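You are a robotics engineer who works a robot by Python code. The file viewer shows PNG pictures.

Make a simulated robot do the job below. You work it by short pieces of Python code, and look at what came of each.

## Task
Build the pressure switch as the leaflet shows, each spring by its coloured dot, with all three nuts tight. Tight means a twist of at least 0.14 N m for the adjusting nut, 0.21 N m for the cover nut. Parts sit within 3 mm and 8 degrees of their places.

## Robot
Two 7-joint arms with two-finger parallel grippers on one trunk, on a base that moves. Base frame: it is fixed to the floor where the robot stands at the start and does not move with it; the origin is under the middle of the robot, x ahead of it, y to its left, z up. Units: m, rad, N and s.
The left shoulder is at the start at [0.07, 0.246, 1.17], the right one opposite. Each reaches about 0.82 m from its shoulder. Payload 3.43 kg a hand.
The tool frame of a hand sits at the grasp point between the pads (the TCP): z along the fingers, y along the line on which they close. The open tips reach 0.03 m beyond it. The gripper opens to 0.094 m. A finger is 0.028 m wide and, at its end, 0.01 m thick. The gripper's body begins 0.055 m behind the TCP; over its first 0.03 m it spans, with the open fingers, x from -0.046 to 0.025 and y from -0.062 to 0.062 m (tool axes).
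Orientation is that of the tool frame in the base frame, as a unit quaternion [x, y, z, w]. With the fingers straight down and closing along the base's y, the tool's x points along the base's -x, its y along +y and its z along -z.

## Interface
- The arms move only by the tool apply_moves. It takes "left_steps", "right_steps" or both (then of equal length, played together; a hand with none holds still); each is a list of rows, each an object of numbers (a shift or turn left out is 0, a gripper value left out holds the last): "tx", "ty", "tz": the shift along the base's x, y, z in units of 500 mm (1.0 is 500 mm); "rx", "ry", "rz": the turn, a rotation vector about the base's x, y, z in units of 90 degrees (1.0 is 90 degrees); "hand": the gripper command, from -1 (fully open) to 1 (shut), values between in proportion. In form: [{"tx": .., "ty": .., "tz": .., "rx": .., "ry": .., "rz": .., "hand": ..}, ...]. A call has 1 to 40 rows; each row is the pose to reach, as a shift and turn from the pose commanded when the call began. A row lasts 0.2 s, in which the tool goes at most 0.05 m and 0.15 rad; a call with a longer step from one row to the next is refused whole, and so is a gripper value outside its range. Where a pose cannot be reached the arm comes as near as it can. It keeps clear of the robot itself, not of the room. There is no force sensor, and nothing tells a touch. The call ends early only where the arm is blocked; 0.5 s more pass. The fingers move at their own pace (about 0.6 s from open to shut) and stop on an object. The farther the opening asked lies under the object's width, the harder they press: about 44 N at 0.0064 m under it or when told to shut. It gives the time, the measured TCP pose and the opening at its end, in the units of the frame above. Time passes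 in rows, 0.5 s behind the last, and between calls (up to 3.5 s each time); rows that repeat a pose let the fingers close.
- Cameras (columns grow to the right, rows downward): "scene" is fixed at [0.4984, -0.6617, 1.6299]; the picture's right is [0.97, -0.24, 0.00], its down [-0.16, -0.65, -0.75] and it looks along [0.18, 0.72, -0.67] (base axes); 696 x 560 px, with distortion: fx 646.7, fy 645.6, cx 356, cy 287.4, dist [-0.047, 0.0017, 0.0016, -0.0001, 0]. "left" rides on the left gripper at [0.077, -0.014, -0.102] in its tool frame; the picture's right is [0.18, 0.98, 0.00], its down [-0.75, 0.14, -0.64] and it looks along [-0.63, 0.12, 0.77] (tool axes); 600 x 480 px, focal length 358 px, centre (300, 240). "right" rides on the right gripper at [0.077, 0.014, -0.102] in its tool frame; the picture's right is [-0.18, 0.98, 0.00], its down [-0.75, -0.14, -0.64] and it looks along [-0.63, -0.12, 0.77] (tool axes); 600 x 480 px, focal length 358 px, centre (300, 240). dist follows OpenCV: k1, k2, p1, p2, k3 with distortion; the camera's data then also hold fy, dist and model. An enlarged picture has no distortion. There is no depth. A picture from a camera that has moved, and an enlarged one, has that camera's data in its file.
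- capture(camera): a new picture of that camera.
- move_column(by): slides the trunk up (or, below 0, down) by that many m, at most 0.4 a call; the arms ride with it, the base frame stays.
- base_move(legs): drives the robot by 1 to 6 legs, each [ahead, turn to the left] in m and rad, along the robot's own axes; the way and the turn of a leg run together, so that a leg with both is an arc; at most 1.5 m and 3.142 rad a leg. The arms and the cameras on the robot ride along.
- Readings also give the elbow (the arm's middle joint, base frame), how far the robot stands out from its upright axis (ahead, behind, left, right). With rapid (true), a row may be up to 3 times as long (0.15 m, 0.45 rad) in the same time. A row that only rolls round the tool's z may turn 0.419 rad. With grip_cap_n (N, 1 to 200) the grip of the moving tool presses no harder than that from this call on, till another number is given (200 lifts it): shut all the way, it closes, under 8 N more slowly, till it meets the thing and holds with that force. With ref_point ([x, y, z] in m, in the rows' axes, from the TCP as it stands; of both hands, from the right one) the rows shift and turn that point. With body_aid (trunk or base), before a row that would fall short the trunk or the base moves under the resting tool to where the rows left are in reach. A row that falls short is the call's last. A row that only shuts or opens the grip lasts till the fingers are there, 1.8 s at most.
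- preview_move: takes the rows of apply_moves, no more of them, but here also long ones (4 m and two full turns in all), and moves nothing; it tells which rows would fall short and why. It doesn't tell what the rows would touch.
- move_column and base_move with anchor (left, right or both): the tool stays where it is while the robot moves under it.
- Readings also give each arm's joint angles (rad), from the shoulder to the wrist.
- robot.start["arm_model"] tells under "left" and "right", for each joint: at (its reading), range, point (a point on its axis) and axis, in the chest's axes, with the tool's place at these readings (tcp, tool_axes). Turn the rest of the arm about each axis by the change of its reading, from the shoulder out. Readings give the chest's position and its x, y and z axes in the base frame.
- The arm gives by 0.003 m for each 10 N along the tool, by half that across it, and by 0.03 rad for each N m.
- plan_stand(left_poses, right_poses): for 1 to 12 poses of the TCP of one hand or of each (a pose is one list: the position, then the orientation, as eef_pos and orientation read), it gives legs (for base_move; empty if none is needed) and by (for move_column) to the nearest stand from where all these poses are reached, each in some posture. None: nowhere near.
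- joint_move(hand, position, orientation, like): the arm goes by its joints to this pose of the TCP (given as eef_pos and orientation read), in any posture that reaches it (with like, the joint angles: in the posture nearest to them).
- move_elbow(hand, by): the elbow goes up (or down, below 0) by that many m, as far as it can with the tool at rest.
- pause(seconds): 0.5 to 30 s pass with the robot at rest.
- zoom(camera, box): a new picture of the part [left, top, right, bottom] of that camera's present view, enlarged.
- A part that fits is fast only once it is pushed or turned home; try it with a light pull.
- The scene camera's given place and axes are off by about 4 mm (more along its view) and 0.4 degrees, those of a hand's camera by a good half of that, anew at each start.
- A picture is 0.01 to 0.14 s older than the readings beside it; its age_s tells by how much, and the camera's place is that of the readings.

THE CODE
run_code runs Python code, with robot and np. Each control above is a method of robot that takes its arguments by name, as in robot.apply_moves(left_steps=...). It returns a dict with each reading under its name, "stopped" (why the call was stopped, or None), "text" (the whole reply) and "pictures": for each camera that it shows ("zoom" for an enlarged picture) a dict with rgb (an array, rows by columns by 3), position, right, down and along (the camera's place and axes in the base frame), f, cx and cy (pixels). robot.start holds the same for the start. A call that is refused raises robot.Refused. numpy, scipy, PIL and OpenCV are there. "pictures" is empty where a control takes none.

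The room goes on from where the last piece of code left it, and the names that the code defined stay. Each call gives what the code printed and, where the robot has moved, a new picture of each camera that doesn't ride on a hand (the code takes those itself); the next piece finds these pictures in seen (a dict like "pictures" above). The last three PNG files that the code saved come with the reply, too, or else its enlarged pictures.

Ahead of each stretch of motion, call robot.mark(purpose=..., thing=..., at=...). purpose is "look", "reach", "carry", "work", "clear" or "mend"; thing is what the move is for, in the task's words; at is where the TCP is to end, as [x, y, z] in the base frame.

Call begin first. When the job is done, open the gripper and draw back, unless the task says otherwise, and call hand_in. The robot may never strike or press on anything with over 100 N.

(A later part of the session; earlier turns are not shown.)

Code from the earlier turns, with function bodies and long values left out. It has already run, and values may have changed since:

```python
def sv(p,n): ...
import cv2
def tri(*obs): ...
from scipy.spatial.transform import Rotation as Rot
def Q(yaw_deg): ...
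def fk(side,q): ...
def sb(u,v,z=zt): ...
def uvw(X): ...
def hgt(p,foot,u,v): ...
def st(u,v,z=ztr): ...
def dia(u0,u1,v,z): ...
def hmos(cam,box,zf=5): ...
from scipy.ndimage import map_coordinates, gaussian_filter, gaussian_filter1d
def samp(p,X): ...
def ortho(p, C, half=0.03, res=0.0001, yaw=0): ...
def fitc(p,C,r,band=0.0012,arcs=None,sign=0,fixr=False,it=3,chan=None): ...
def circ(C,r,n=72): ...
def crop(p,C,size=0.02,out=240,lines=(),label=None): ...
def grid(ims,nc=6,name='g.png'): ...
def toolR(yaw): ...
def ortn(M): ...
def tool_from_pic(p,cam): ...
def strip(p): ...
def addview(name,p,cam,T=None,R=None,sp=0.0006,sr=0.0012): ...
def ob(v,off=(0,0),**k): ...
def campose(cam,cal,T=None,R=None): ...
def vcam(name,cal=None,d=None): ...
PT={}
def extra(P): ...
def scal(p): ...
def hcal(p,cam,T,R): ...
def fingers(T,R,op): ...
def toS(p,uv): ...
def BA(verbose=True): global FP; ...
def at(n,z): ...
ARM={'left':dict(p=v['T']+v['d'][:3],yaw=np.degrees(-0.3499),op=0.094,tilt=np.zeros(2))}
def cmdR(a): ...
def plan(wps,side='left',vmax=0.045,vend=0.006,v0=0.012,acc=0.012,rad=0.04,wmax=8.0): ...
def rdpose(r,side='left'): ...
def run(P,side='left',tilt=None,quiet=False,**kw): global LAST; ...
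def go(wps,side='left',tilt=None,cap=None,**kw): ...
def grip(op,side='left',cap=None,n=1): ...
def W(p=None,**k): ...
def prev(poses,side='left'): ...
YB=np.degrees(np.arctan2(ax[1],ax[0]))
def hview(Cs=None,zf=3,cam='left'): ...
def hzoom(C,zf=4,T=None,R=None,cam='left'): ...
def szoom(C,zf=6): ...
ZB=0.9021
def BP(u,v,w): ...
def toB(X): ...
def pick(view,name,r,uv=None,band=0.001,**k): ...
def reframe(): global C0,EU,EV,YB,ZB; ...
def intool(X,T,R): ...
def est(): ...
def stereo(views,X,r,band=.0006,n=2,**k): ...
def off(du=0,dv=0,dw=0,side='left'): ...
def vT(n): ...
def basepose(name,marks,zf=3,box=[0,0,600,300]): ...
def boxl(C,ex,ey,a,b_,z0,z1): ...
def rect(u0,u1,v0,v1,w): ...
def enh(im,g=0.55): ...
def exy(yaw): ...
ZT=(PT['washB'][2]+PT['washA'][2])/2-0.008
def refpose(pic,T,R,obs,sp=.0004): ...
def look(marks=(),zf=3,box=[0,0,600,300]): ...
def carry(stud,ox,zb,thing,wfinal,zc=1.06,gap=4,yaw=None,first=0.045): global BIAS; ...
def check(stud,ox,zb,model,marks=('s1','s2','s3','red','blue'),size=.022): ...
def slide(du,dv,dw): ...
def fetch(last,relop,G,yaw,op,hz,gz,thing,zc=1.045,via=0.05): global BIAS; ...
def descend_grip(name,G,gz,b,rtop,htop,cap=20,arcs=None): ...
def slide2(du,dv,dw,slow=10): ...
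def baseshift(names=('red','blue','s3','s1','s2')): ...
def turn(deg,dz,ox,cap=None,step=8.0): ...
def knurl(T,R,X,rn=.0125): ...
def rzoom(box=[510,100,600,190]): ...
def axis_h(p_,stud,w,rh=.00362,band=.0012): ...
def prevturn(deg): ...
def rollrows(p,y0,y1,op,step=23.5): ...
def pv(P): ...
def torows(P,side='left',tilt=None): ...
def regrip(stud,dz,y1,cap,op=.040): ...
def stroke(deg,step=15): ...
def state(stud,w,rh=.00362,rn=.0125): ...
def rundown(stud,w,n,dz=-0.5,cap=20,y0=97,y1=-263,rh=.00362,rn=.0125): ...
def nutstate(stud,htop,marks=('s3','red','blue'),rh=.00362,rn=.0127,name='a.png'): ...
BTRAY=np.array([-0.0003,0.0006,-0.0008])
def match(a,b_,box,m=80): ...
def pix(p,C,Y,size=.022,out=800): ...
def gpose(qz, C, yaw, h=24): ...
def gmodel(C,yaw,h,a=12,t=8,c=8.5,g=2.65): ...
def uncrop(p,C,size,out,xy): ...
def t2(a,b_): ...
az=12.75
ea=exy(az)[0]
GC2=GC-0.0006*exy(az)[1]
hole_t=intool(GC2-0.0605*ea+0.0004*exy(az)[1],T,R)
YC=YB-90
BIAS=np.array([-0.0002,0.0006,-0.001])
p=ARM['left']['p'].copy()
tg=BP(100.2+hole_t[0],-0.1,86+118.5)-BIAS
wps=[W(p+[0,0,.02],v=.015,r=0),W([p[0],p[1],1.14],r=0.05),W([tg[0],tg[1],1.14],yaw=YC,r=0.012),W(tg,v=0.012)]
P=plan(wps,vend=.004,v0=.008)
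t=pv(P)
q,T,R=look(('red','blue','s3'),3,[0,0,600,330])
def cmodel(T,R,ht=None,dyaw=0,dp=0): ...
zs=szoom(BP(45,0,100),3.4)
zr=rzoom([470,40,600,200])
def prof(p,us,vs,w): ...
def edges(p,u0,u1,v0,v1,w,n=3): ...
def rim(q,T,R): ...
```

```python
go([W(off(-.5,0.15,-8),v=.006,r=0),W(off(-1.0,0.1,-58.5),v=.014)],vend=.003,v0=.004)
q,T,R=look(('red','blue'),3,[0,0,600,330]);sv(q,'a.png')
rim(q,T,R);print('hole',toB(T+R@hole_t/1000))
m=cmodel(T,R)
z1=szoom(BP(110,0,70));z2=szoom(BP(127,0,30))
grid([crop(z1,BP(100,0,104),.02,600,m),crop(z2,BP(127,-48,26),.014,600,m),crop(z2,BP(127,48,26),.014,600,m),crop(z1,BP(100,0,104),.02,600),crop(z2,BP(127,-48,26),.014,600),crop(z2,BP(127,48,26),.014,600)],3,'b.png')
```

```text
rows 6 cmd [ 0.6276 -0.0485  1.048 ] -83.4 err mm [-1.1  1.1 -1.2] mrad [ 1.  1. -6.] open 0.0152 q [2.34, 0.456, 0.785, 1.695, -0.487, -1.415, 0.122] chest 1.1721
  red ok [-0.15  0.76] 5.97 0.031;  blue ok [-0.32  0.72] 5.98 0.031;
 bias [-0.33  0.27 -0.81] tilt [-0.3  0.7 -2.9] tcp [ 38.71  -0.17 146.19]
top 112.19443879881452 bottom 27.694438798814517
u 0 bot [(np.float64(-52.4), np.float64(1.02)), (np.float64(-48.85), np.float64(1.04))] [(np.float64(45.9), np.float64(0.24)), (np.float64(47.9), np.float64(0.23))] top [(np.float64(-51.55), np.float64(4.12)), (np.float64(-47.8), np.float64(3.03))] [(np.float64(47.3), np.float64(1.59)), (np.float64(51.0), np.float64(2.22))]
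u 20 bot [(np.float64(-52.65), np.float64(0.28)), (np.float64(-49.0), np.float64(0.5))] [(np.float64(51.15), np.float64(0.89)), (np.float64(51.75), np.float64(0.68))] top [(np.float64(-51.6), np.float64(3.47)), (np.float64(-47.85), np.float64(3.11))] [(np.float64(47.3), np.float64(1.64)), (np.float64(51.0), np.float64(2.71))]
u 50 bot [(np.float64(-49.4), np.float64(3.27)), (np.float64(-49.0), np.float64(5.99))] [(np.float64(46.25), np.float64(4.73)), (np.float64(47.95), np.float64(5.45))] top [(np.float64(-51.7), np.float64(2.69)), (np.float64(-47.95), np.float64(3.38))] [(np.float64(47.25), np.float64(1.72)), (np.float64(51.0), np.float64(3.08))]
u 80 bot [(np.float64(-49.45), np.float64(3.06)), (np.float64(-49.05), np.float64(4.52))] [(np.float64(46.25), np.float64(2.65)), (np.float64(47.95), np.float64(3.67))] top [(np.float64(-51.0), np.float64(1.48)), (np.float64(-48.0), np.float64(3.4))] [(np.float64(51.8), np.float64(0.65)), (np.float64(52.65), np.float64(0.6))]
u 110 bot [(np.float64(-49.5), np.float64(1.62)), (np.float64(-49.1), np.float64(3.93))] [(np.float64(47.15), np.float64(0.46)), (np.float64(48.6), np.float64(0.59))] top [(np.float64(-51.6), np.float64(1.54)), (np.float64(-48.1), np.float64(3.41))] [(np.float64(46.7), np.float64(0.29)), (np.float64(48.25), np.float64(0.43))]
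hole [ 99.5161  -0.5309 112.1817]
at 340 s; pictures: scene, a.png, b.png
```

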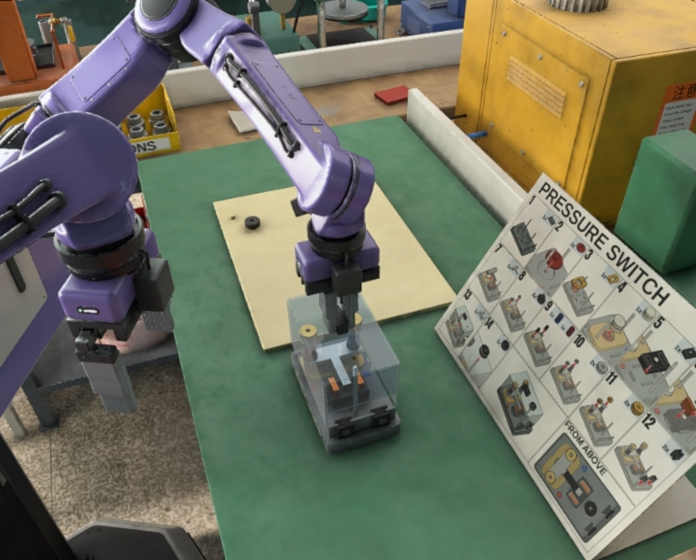

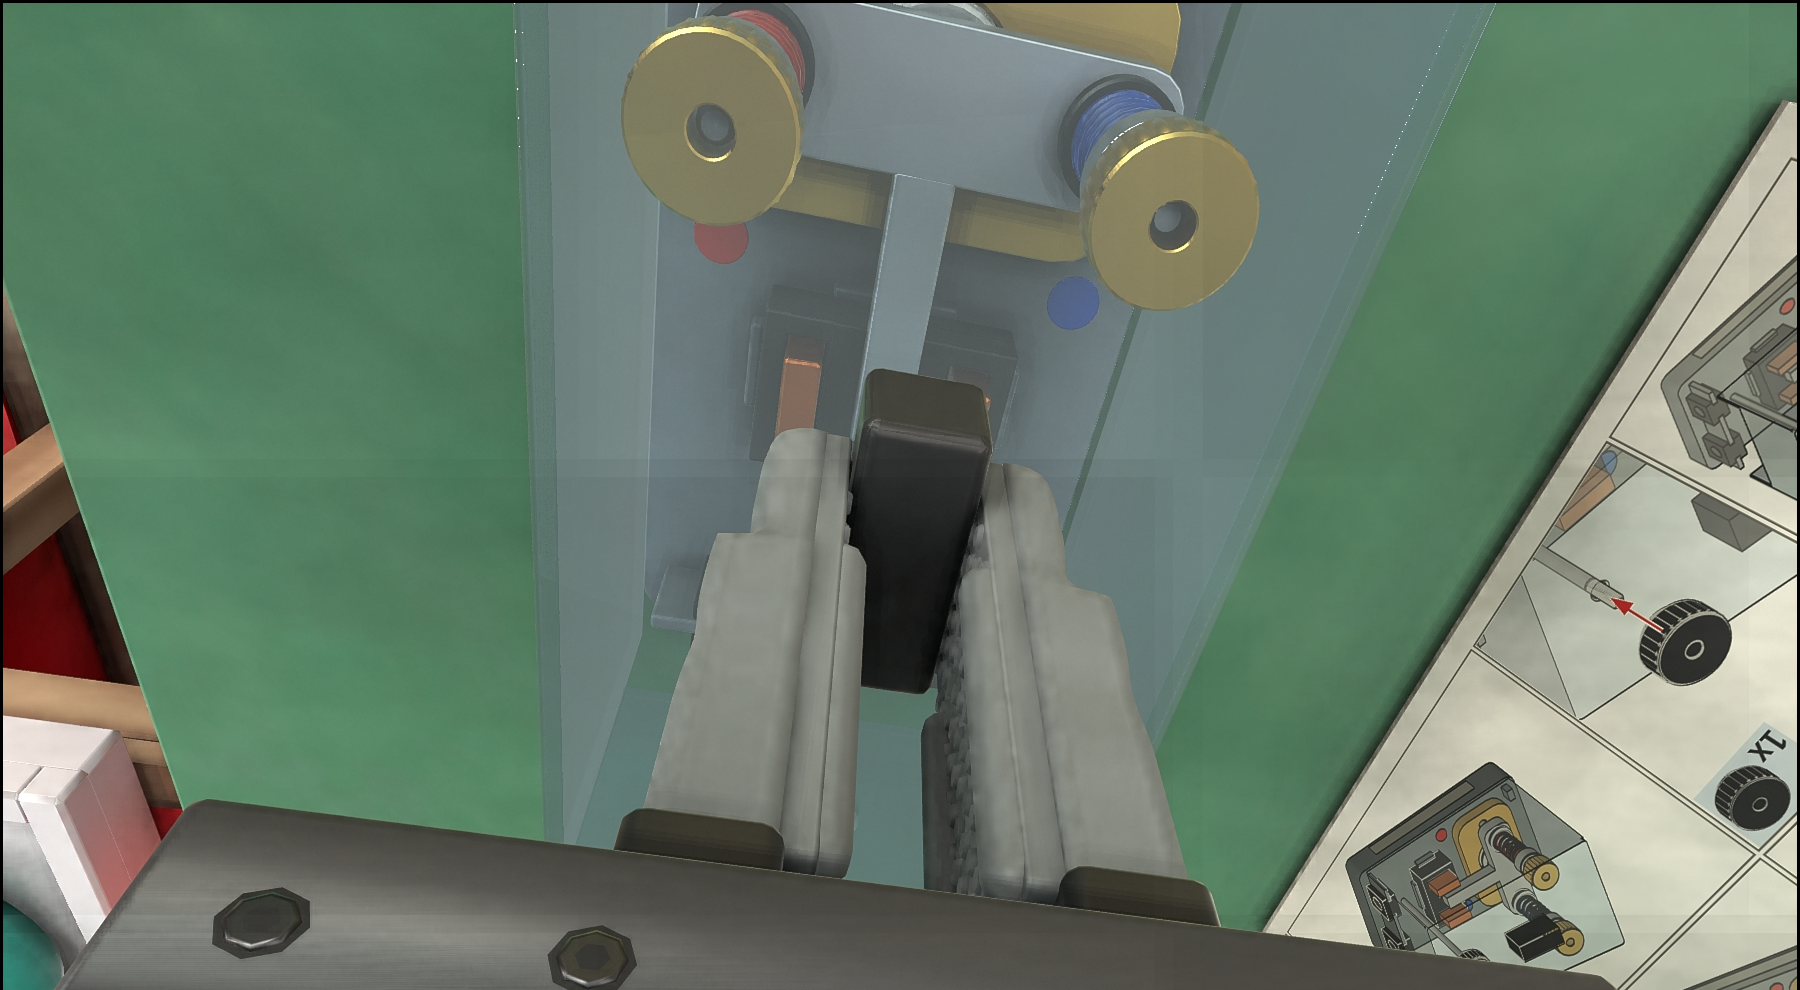

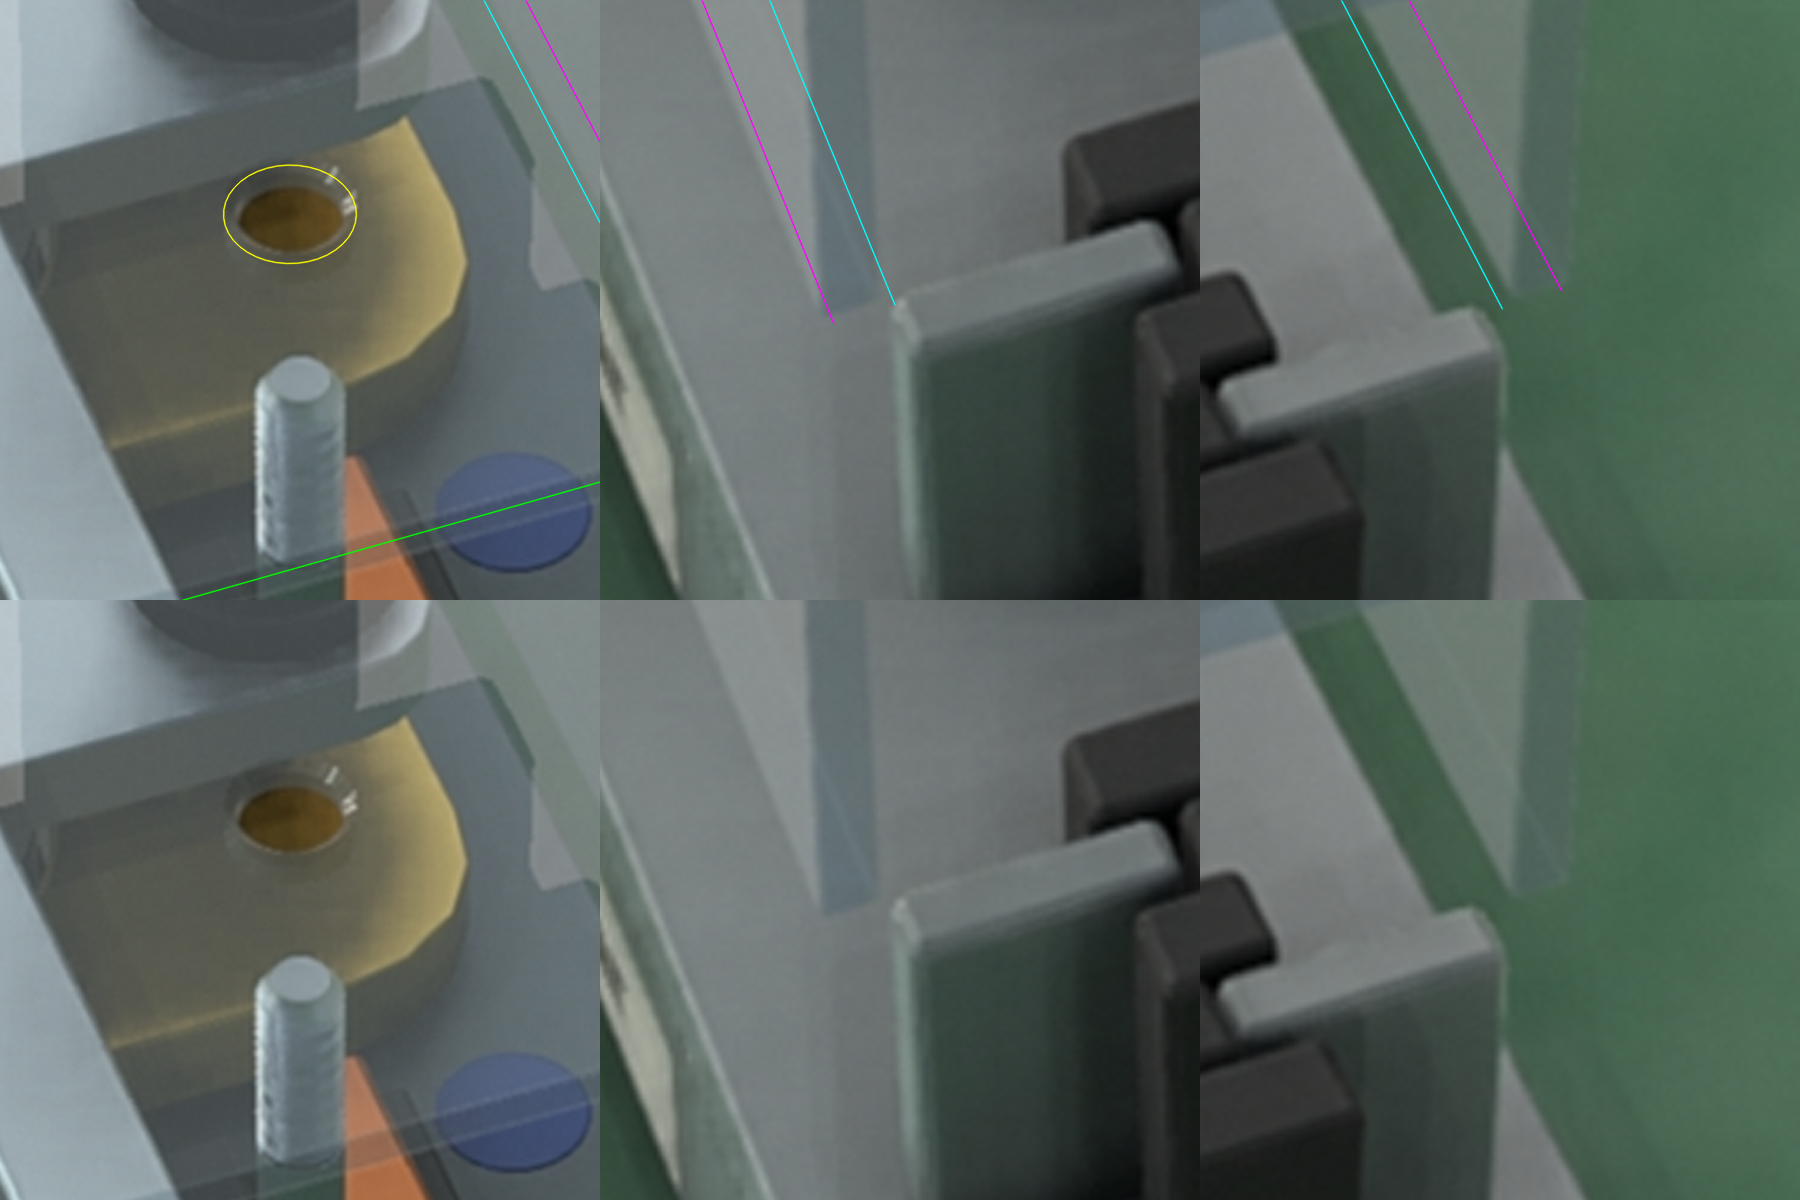

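```python
robot.mark(purpose='work',thing='cover',at=BP(39.3,0,118.5).tolist())
go([W(off(.45,0.45,-2.5),v=.003,r=.001),W(off(.45,0.45,-24.7),v=.004)],vend=.003,v0=.003)
q,T,R=look(('red','blue'),3,[0,0,600,330])
print('hole',toB(T+R@hole_t/1000))
m=cmodel(T,R)
z1=szoom(BP(110,0,70));z2=szoom(BP(127,0,20));z3=szoom(BP(-30,-30,20));zr=rzoom([520,50,600,130])
grid([crop(z1,BP(100,0,90),.02,600,m),crop(z2,BP(127,-48,12),.02,600),crop(z2,BP(127,48,12),.02,600),crop(z3,BP(-35,-46,5),.018,600),crop(zr,BP(-35,-46,5),.018,600),cv2.resize(q['rgb'],(600,600))],3,'b.png')
```

```text
rows 7 cmd [ 0.6281 -0.0489  1.0233] -83.4 err mm [-0.6  0.2 -0.7] mrad [ 1.  1. -3.] open 0.0152 q [2.292, 0.457, 0.782, 1.705, -0.548, -1.365, 0.127] chest 1.1716
  red ok [0.12 0.76] 5.98 0.045;  blue ok [0.05 0.81] 5.98 0.037;
 bias [-0.61  0.18 -0.59] tilt [-0.7  1.1 -1.7] tcp [ 39.22  -0.   121.71]
hole [100.0378  -0.3071  87.7168]
at 342 s; pictures: scene, b.png
```

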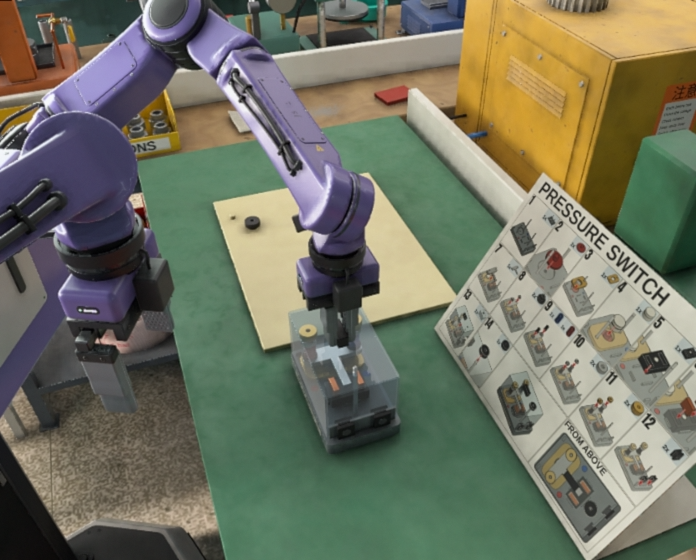

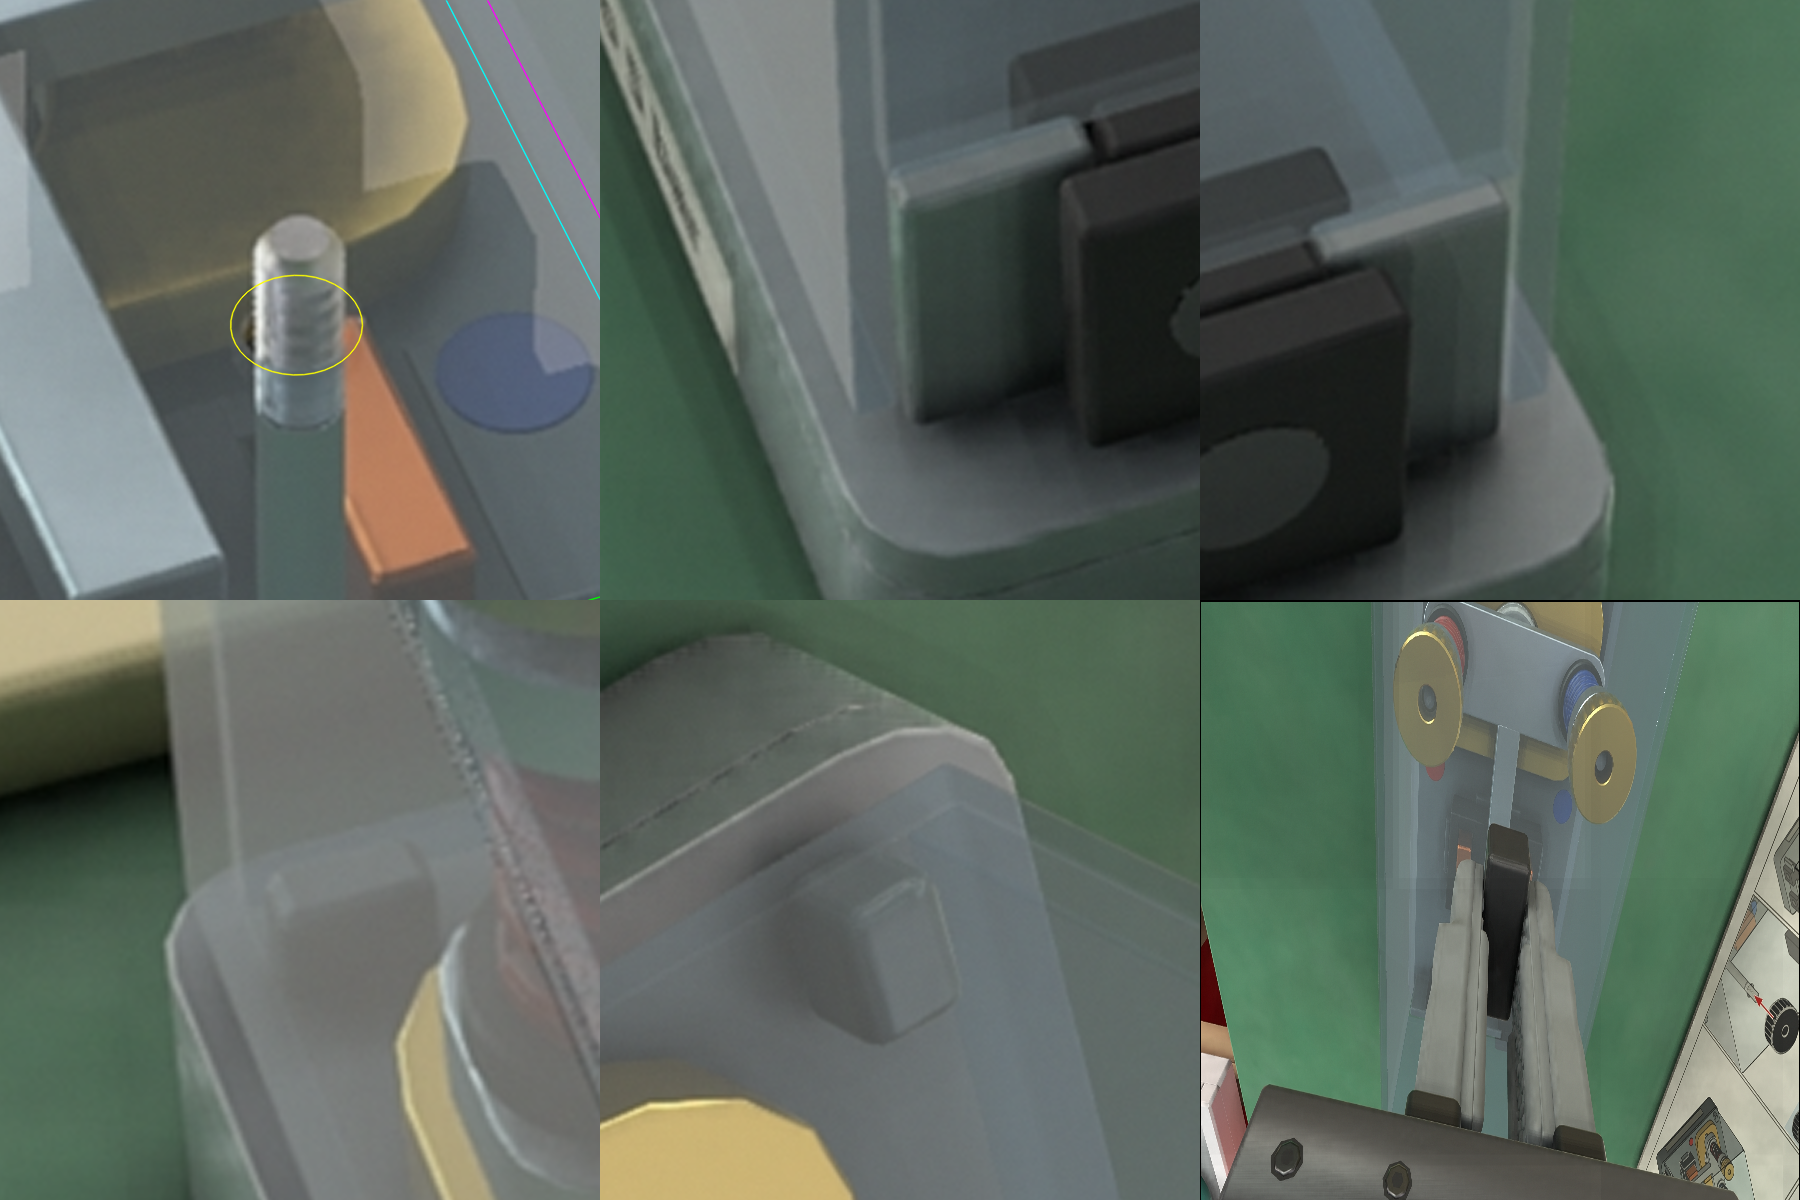

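```python
go([W(off(0,0,-5.5),v=.003)],vend=.002,v0=.003)
T,R=est()
zs=szoom(BP(127,0,20));z1=szoom(BP(110,0,70));zr=rzoom([520,50,600,130])
Tn=BP(39.3,0,118.5);m=cmodel(Tn,toolR(YC))
grid([crop(z1,BP(100,0,90),.02,600,m),crop(zs,BP(127,-48,12),.02,600,m),crop(zs,BP(127,48,12),.02,600,m),crop(zr,BP(-35,-46,5),.018,600,m),crop(zs,BP(127,-48,12),.02,600),crop(zs,BP(127,48,12),.02,600)],3,'b.png')
zb_=szoom(PT['blk']);C,r_,e=fitc(zb_,PT['blk'],.0035,.001);C0_,r0,e0=fitc(vcam('S'),PT['blk'],.0035,.001);print(C,C0_,r_,e)
grid([crop(p_,PT['blk']-[0,0,.005],.03,600) for p_ in (zb_,vcam('L0'),vcam('L1'))],3,'c.png')
```

```text
rows 2 cmd [ 0.6281 -0.0489  1.0178] -83.4 err mm [-0.2  0.4  1.6] mrad [ 3. -3. -3.] open 0.0152 q [2.286, 0.452, 0.778, 1.703, -0.555, -1.356, 0.126] chest 1.1706
[0.5497 0.3842 0.9051] [0.5497 0.3842 0.9051] 0.003293640869089803 0.05380523209528705
at 343 s; pictures: scene, b.png, c.png
```

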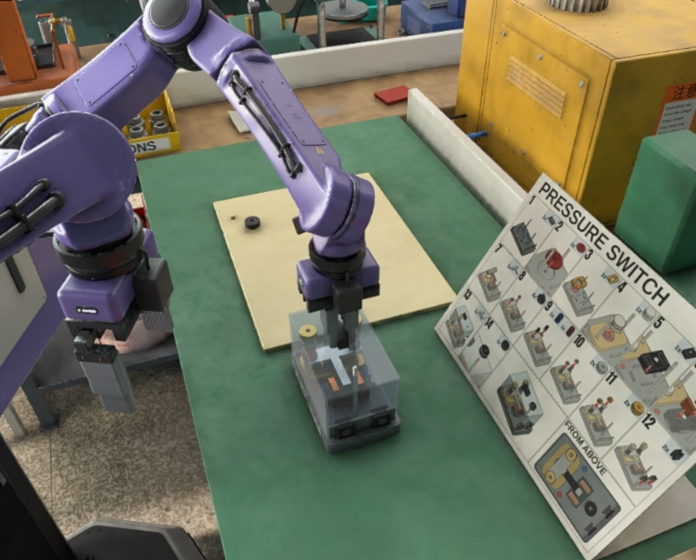

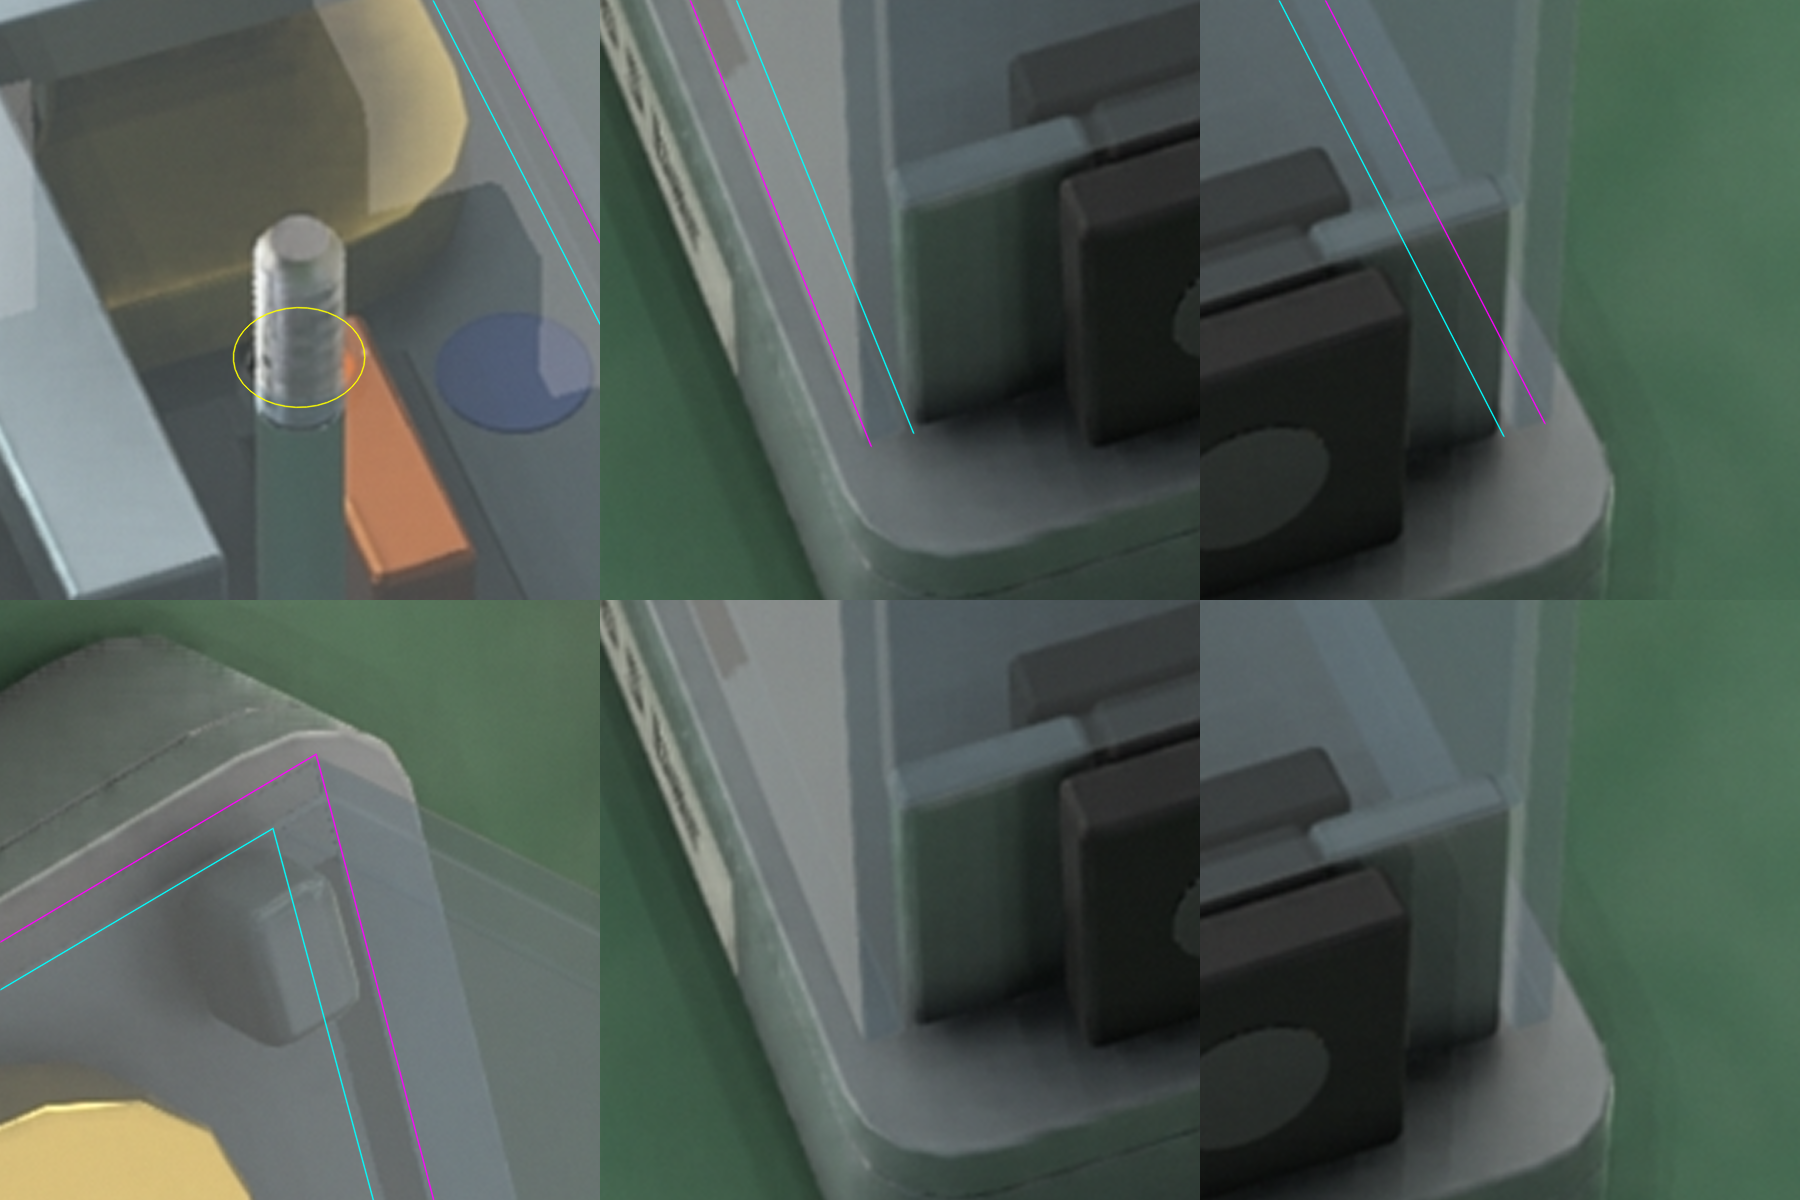

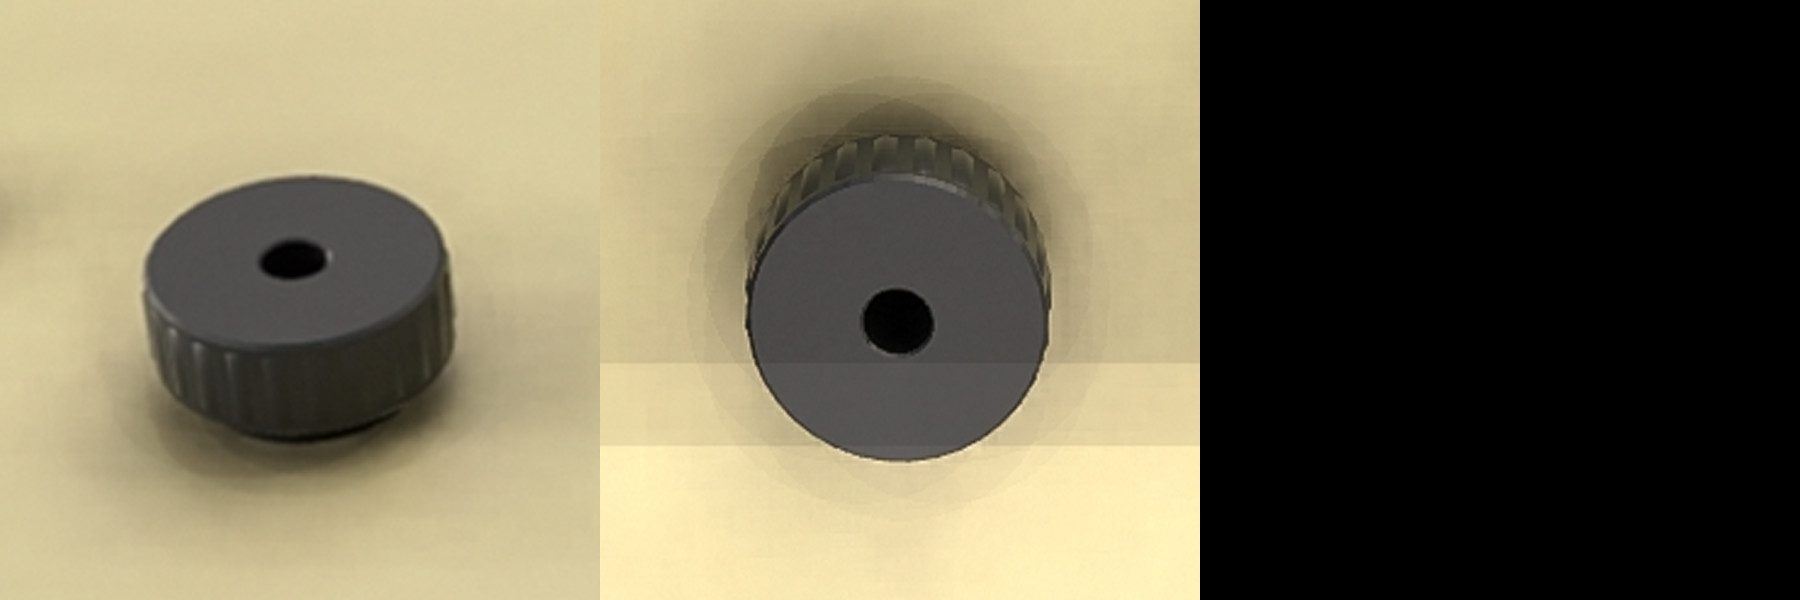

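```python
GN=np.r_[PT['blk'][:2],ZT];yN=15.
p=ARM['left']['p'].copy();zc=1.062
robot.mark(purpose='clear',thing='cover',at=[p[0],p[1],zc])
p1=p+[0,0,.0025]
run([[*p1,YC,0],[*p1,YC,.032]])
BIAS=BTRAY.copy()
robot.mark(purpose='reach',thing='cover nut',at=(GN+[0,0,.035]).tolist())
d=(GN-p)[:2];d/=np.linalg.norm(d)
wps=[W([p[0],p[1],zc],r=0.018),W([p[0]+d[0]*.14,p[1]+d[1]*.14,zc],yaw=YC+33,op=.046,r=.04),W([GN[0]-d[0]*.03,GN[1]-d[1]*.03,1.02],yaw=yN,r=0.04),W(GN+[0,0,.058+.025]-BIAS,r=.012),W(GN+[0,0,.058]-BIAS,v=.03)]
P=plan(wps);t=pv(P);print(len(P),t[:200]);assert 'every row' in t
for r_ in P: print(toB(r_[:3]-[0,0,.03]).round(0),round(r_[3]),end='; ')
run(P)
q,T,R=look(('blk',));b=T-ARM['left']['p']
C,r_,e=fitc(q,PT['blk'],.0145,.001);print(C,r_,e)
C,r_,e=fitc(q,PT['blk'],.0035,.001);print(C,r_,e)
grid([enh(crop(q,PT['blk'],.025,700)),crop(szoom(BP(60,0,50),4.5),BP(60,0,50),.11,700)],2,'a.png')
```

```text
rows 2 cmd [ 0.6281 -0.0489  1.0203] -83.4 err mm [-0.1  0.5 -1.4] mrad [ 3.  0. -3.] open 0.0324 q [2.286, 0.452, 0.778, 1.705, -0.553, -1.356, 0.126] chest 1.1707
17 every row is in reach
[ 39.   1. 107.] -83; [ 27.  -0. 131.] -80; [ -7.  -2. 131.] -72; [-40.  -4. 131.] -65; [-74.  -7. 131.] -57; [-107.   -9.  129.] -49; [-140.  -11.  125.] -41; [-173.  -13.  120.] -33; [-205.  -15.  115.] -25; [-238.  -17.  110.] -17; [-271.  -19.  104.] -9; [-304.  -21.   99.] -1; [-336.  -23.   94.] 7; [-372.  -25.   80.] 14; [-393.  -27.   52.] 15; [-399.  -27.   30.] 15; [-399.  -27.   18.] 15; rows 17 cmd [0.5501 0.3837 0.9489] 15.0 err mm [0.7 1.7 0.1] mrad [-1.  4.  1.] open 0.0463 q [2.353, 2.234, 0.995, 2.155, -0.993, -2.407, 1.536] chest 1.1706
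  blk BAD [-0.63 -0.34] 3.42 0.057;
 bias [-0.02  0.62 -0.25] tilt [-0.8  2.4  2.7] tcp [-399.86  -26.8    47.7 ]
[0.5491 0.3838 0.9051] 0.014829980857876887 0.023572704423954413
[0.5492 0.384  0.9051] 0.003416855529576885 0.06146066922339662
at 347 s; pictures: scene, a.png
```

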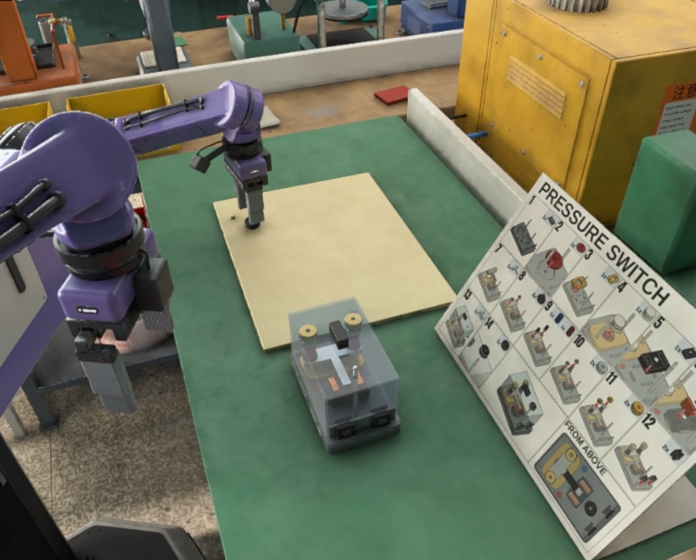

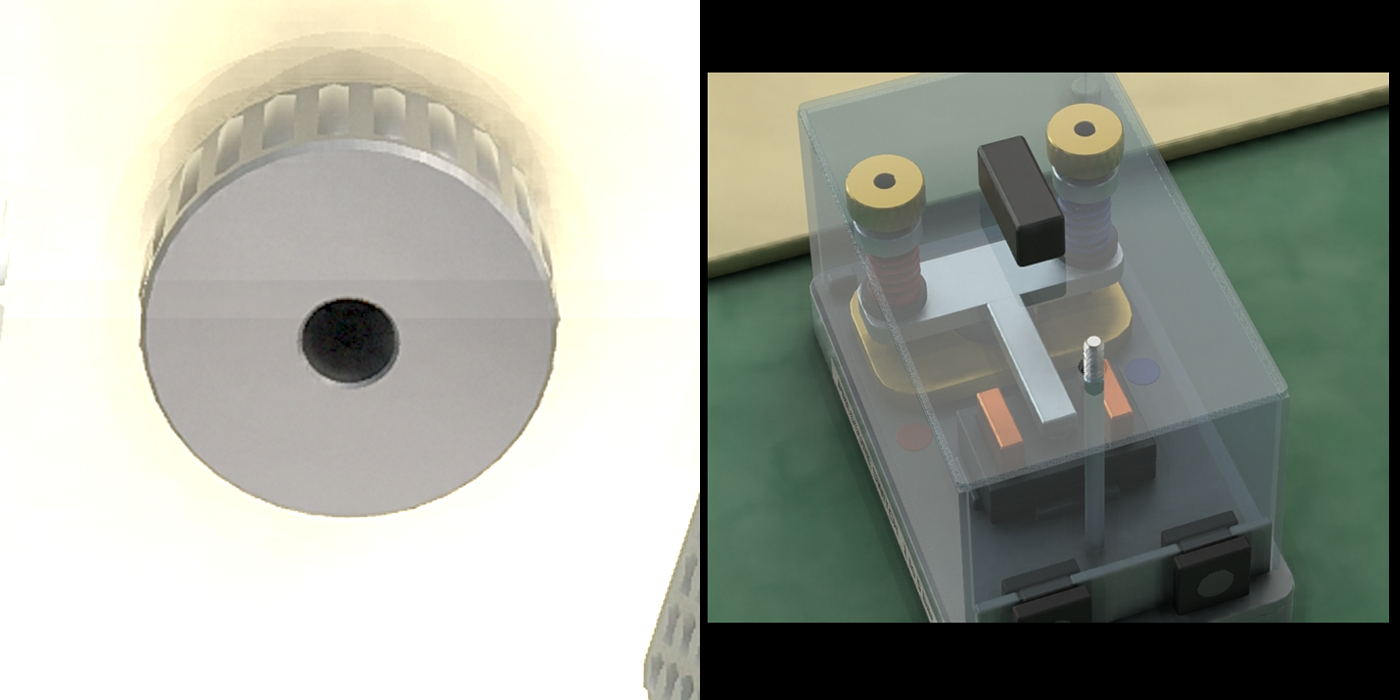

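```python
GN2=np.r_[0.7*C[:2]+0.3*PT['blk'][:2],ZT]
bb=np.array([b[0],b[1],-0.0005])
go([W(GN2+[0,0,.035]-bb,v=.01)],vend=.004)
q,T,R=look((),4,[220,100,380,230])
C,r_,e=fitc(q,GN2+[0,0,.015],.0148,.0012);t0=intool(C,T,R);print('before',t0,r_,e)
grip(0,cap=25)
q2=hzoom(GN2+[0,0,.008],4,T,R);X=T+R@np.array([t0[0],0,t0[2]])/1000
C2,r_,e=fitc(q2,X,.0034,.0008);t1=intool(C2,T,R);print('after hole',t1,r_,e)
C3,r_,e=fitc(q2,X,.01483,.0008,fixr=True);t1b=intool(C3,T,R);print('after rim',t1b,r_,e)
grid([enh(crop(p_,GN2+[0,0,.01],.02,600,[circ(c_,.01483)])) for p_,c_ in ((q,C),(q2,C3),(szoom(GN2),C3))],3,'a.png')
```

```text
rows 3 cmd [0.5494 0.3835 0.9256] 15.0 err mm [ 0.4  1.4 -0.2] mrad [-0.  2.  1.] open 0.0463 q [2.382, 2.281, 0.925, 2.15, -1.098, -2.361, 1.473] chest 1.1688

 bias [-0.48  0.82 -0.39] tilt [0.  1.5 1.3] tcp [-399.95  -27.99   24.26]
before [-0.6423 -0.7018 20.1111] 0.014887495493965739 0.015356140819786474
rows 1 cmd [0.5494 0.3835 0.9256] 15.0 err mm [-0.4  1.   0.2] mrad [-1.  4.  1.] open 0.0288 q [2.381, 2.279, 0.925, 2.152, -1.098, -2.358, 1.475] chest 1.1689
after hole [-1.567   0.0854 20.1098] 0.0036450047139404093 0.02261765041157903
after rim [-1.3129  0.0629 20.1102] 0.01483 0.05857456209525545
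at 350 s; pictures: scene, a.png
```

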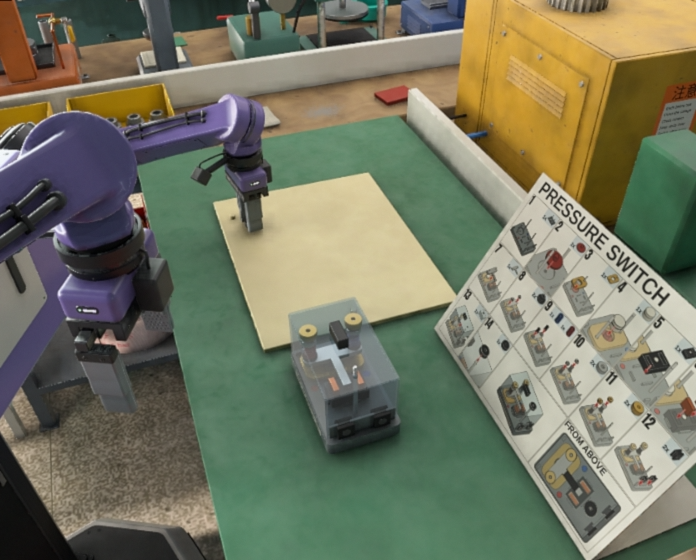

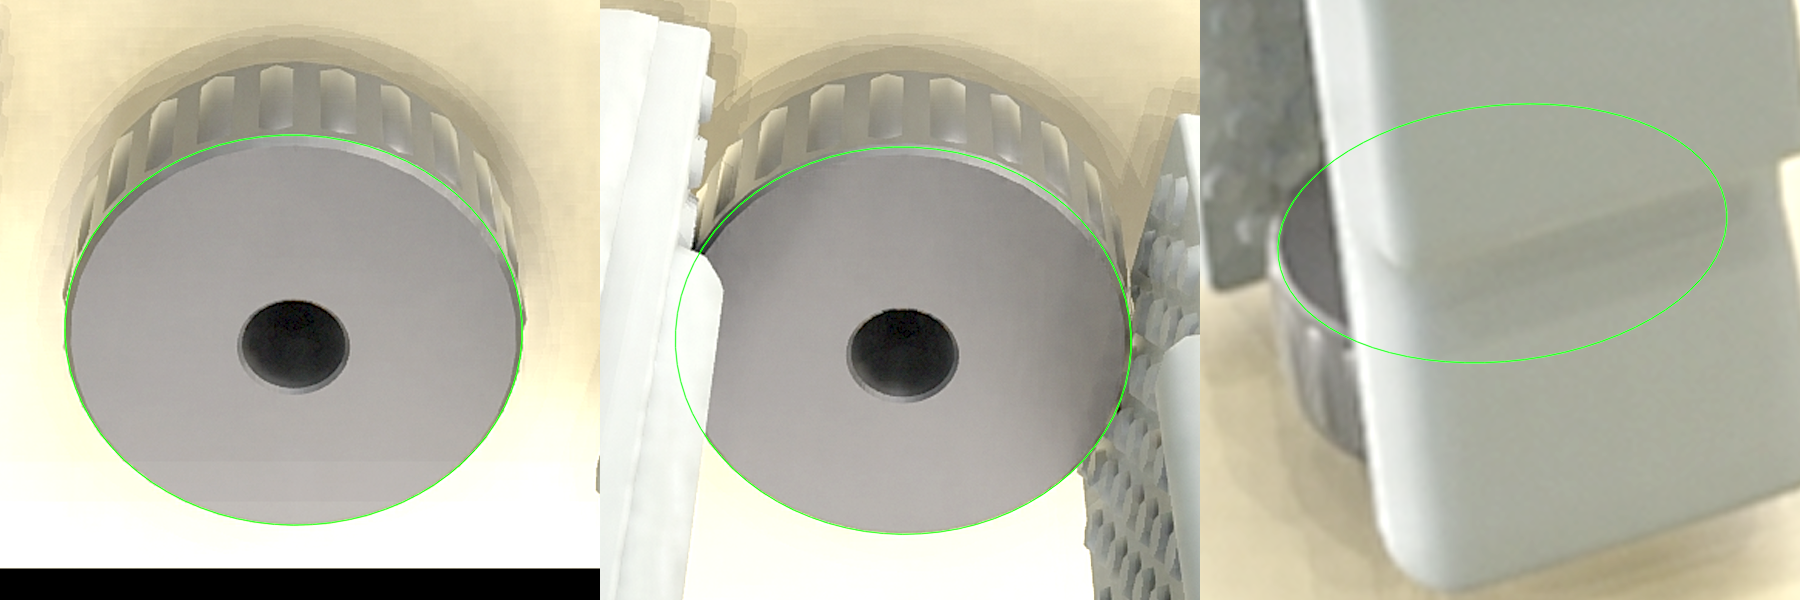

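```python
ox=-1.0;zb=34.6
p=ARM['left']['p'].copy();BIAS=np.array([-0.0003,0.0004,-0.0007]);yw=118.
tg=PT['s3']+[0,0,(4.5+zb)/1000]-toolR(yw)@[ox/1000,0,0]-BIAS
robot.mark(purpose='carry',thing='cover nut',at=[tg[0],tg[1],ZB+(88.5+zb)/1000])
d=(tg-p)[:2];d/=np.linalg.norm(d)
wps=[W(p+[0,0,.07],r=.045),W([p[0]+d[0]*.22,p[1]+d[1]*.22,1.065],yaw=62,r=.05),W([tg[0],tg[1],1.065],yaw=yw,r=0.018),W(tg,v=0.012)]
P=plan(wps,vend=.004);t=pv(P);print(len(P),t[:200]);assert 'every row' in t
for r_ in P: print(toB(r_[:3]-[0,0,.035]).round(0),round(r_[3]),end='; ')
run(P)
q,T,R=look(('red','blue'));sv(q,'b.png')
X=T+R@np.array([ox,0,zb])/1000;print('bottom',toB(X).round(2))
Xt=stereo((q,szoom(X)),T+R@np.array([ox,0,zb-15])/1000,.00362,.001,fixr=True);print('top in tool',intool(Xt,T,R))
zs=szoom(X);m=[circ(X,.010),circ(X+[0,0,.015],.0148),circ(PT['s3'],.002),circ(PT['s3']-[0,0,.0115],.003)]
grid([enh(crop(p_,X,.025,800,m)) for p_ in (q,zs)],2,'a.png')
```

```text
19 every row is in reach
[-399.  -28.    7.] 15; [-398.  -28.   35.] 15; [-377.  -26.   66.] 20; [-341.  -24.   78.] 27; [-305.  -22.   89.] 35; [-269.  -20.  101.] 43; [-233.  -18.  112.] 51; [-197.  -16.  122.] 58; [-159.  -14.  128.] 66; [-121.  -12.  129.] 74; [-82. -10. 129.] 81; [-44.  -8. 129.] 89; [ -5.  -5. 129.] 97; [ 33.  -3. 129.] 104; [ 68.  -1. 129.] 111; [ 91.   0. 129.] 116; [101.   1. 121.] 118; [102.   1. 110.] 118; [102.   1. 101.] 118; rows 19 cmd [ 0.6354 -0.1105  1.0368] 118.0 err mm [ 0.5  1.6 -0.5] mrad [ 4.  2. -0.] open 0.0288 q [2.532, -0.278, 0.204, 1.482, 0.447, -1.187, 2.997] chest 1.1691
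  red BAD [-0.2   1.36] 5.19 0.144;  blue ok [0.6  0.12] 6.04 0.038;
 bias [-0.75  0.75 -0.48] tilt [3.6 2.9 0.2] tcp [100.7   0.  135.3]
bottom [ 99.63  -0.45 100.71]
  stereo [ 99.16  -0.63 115.71] [0.3, 0.3] [(3.62, 0.02), (3.62, 0.09)]
top in tool [-1.5785  0.0159 19.602 ]
at 354 s; pictures: scene, b.png, a.png
```

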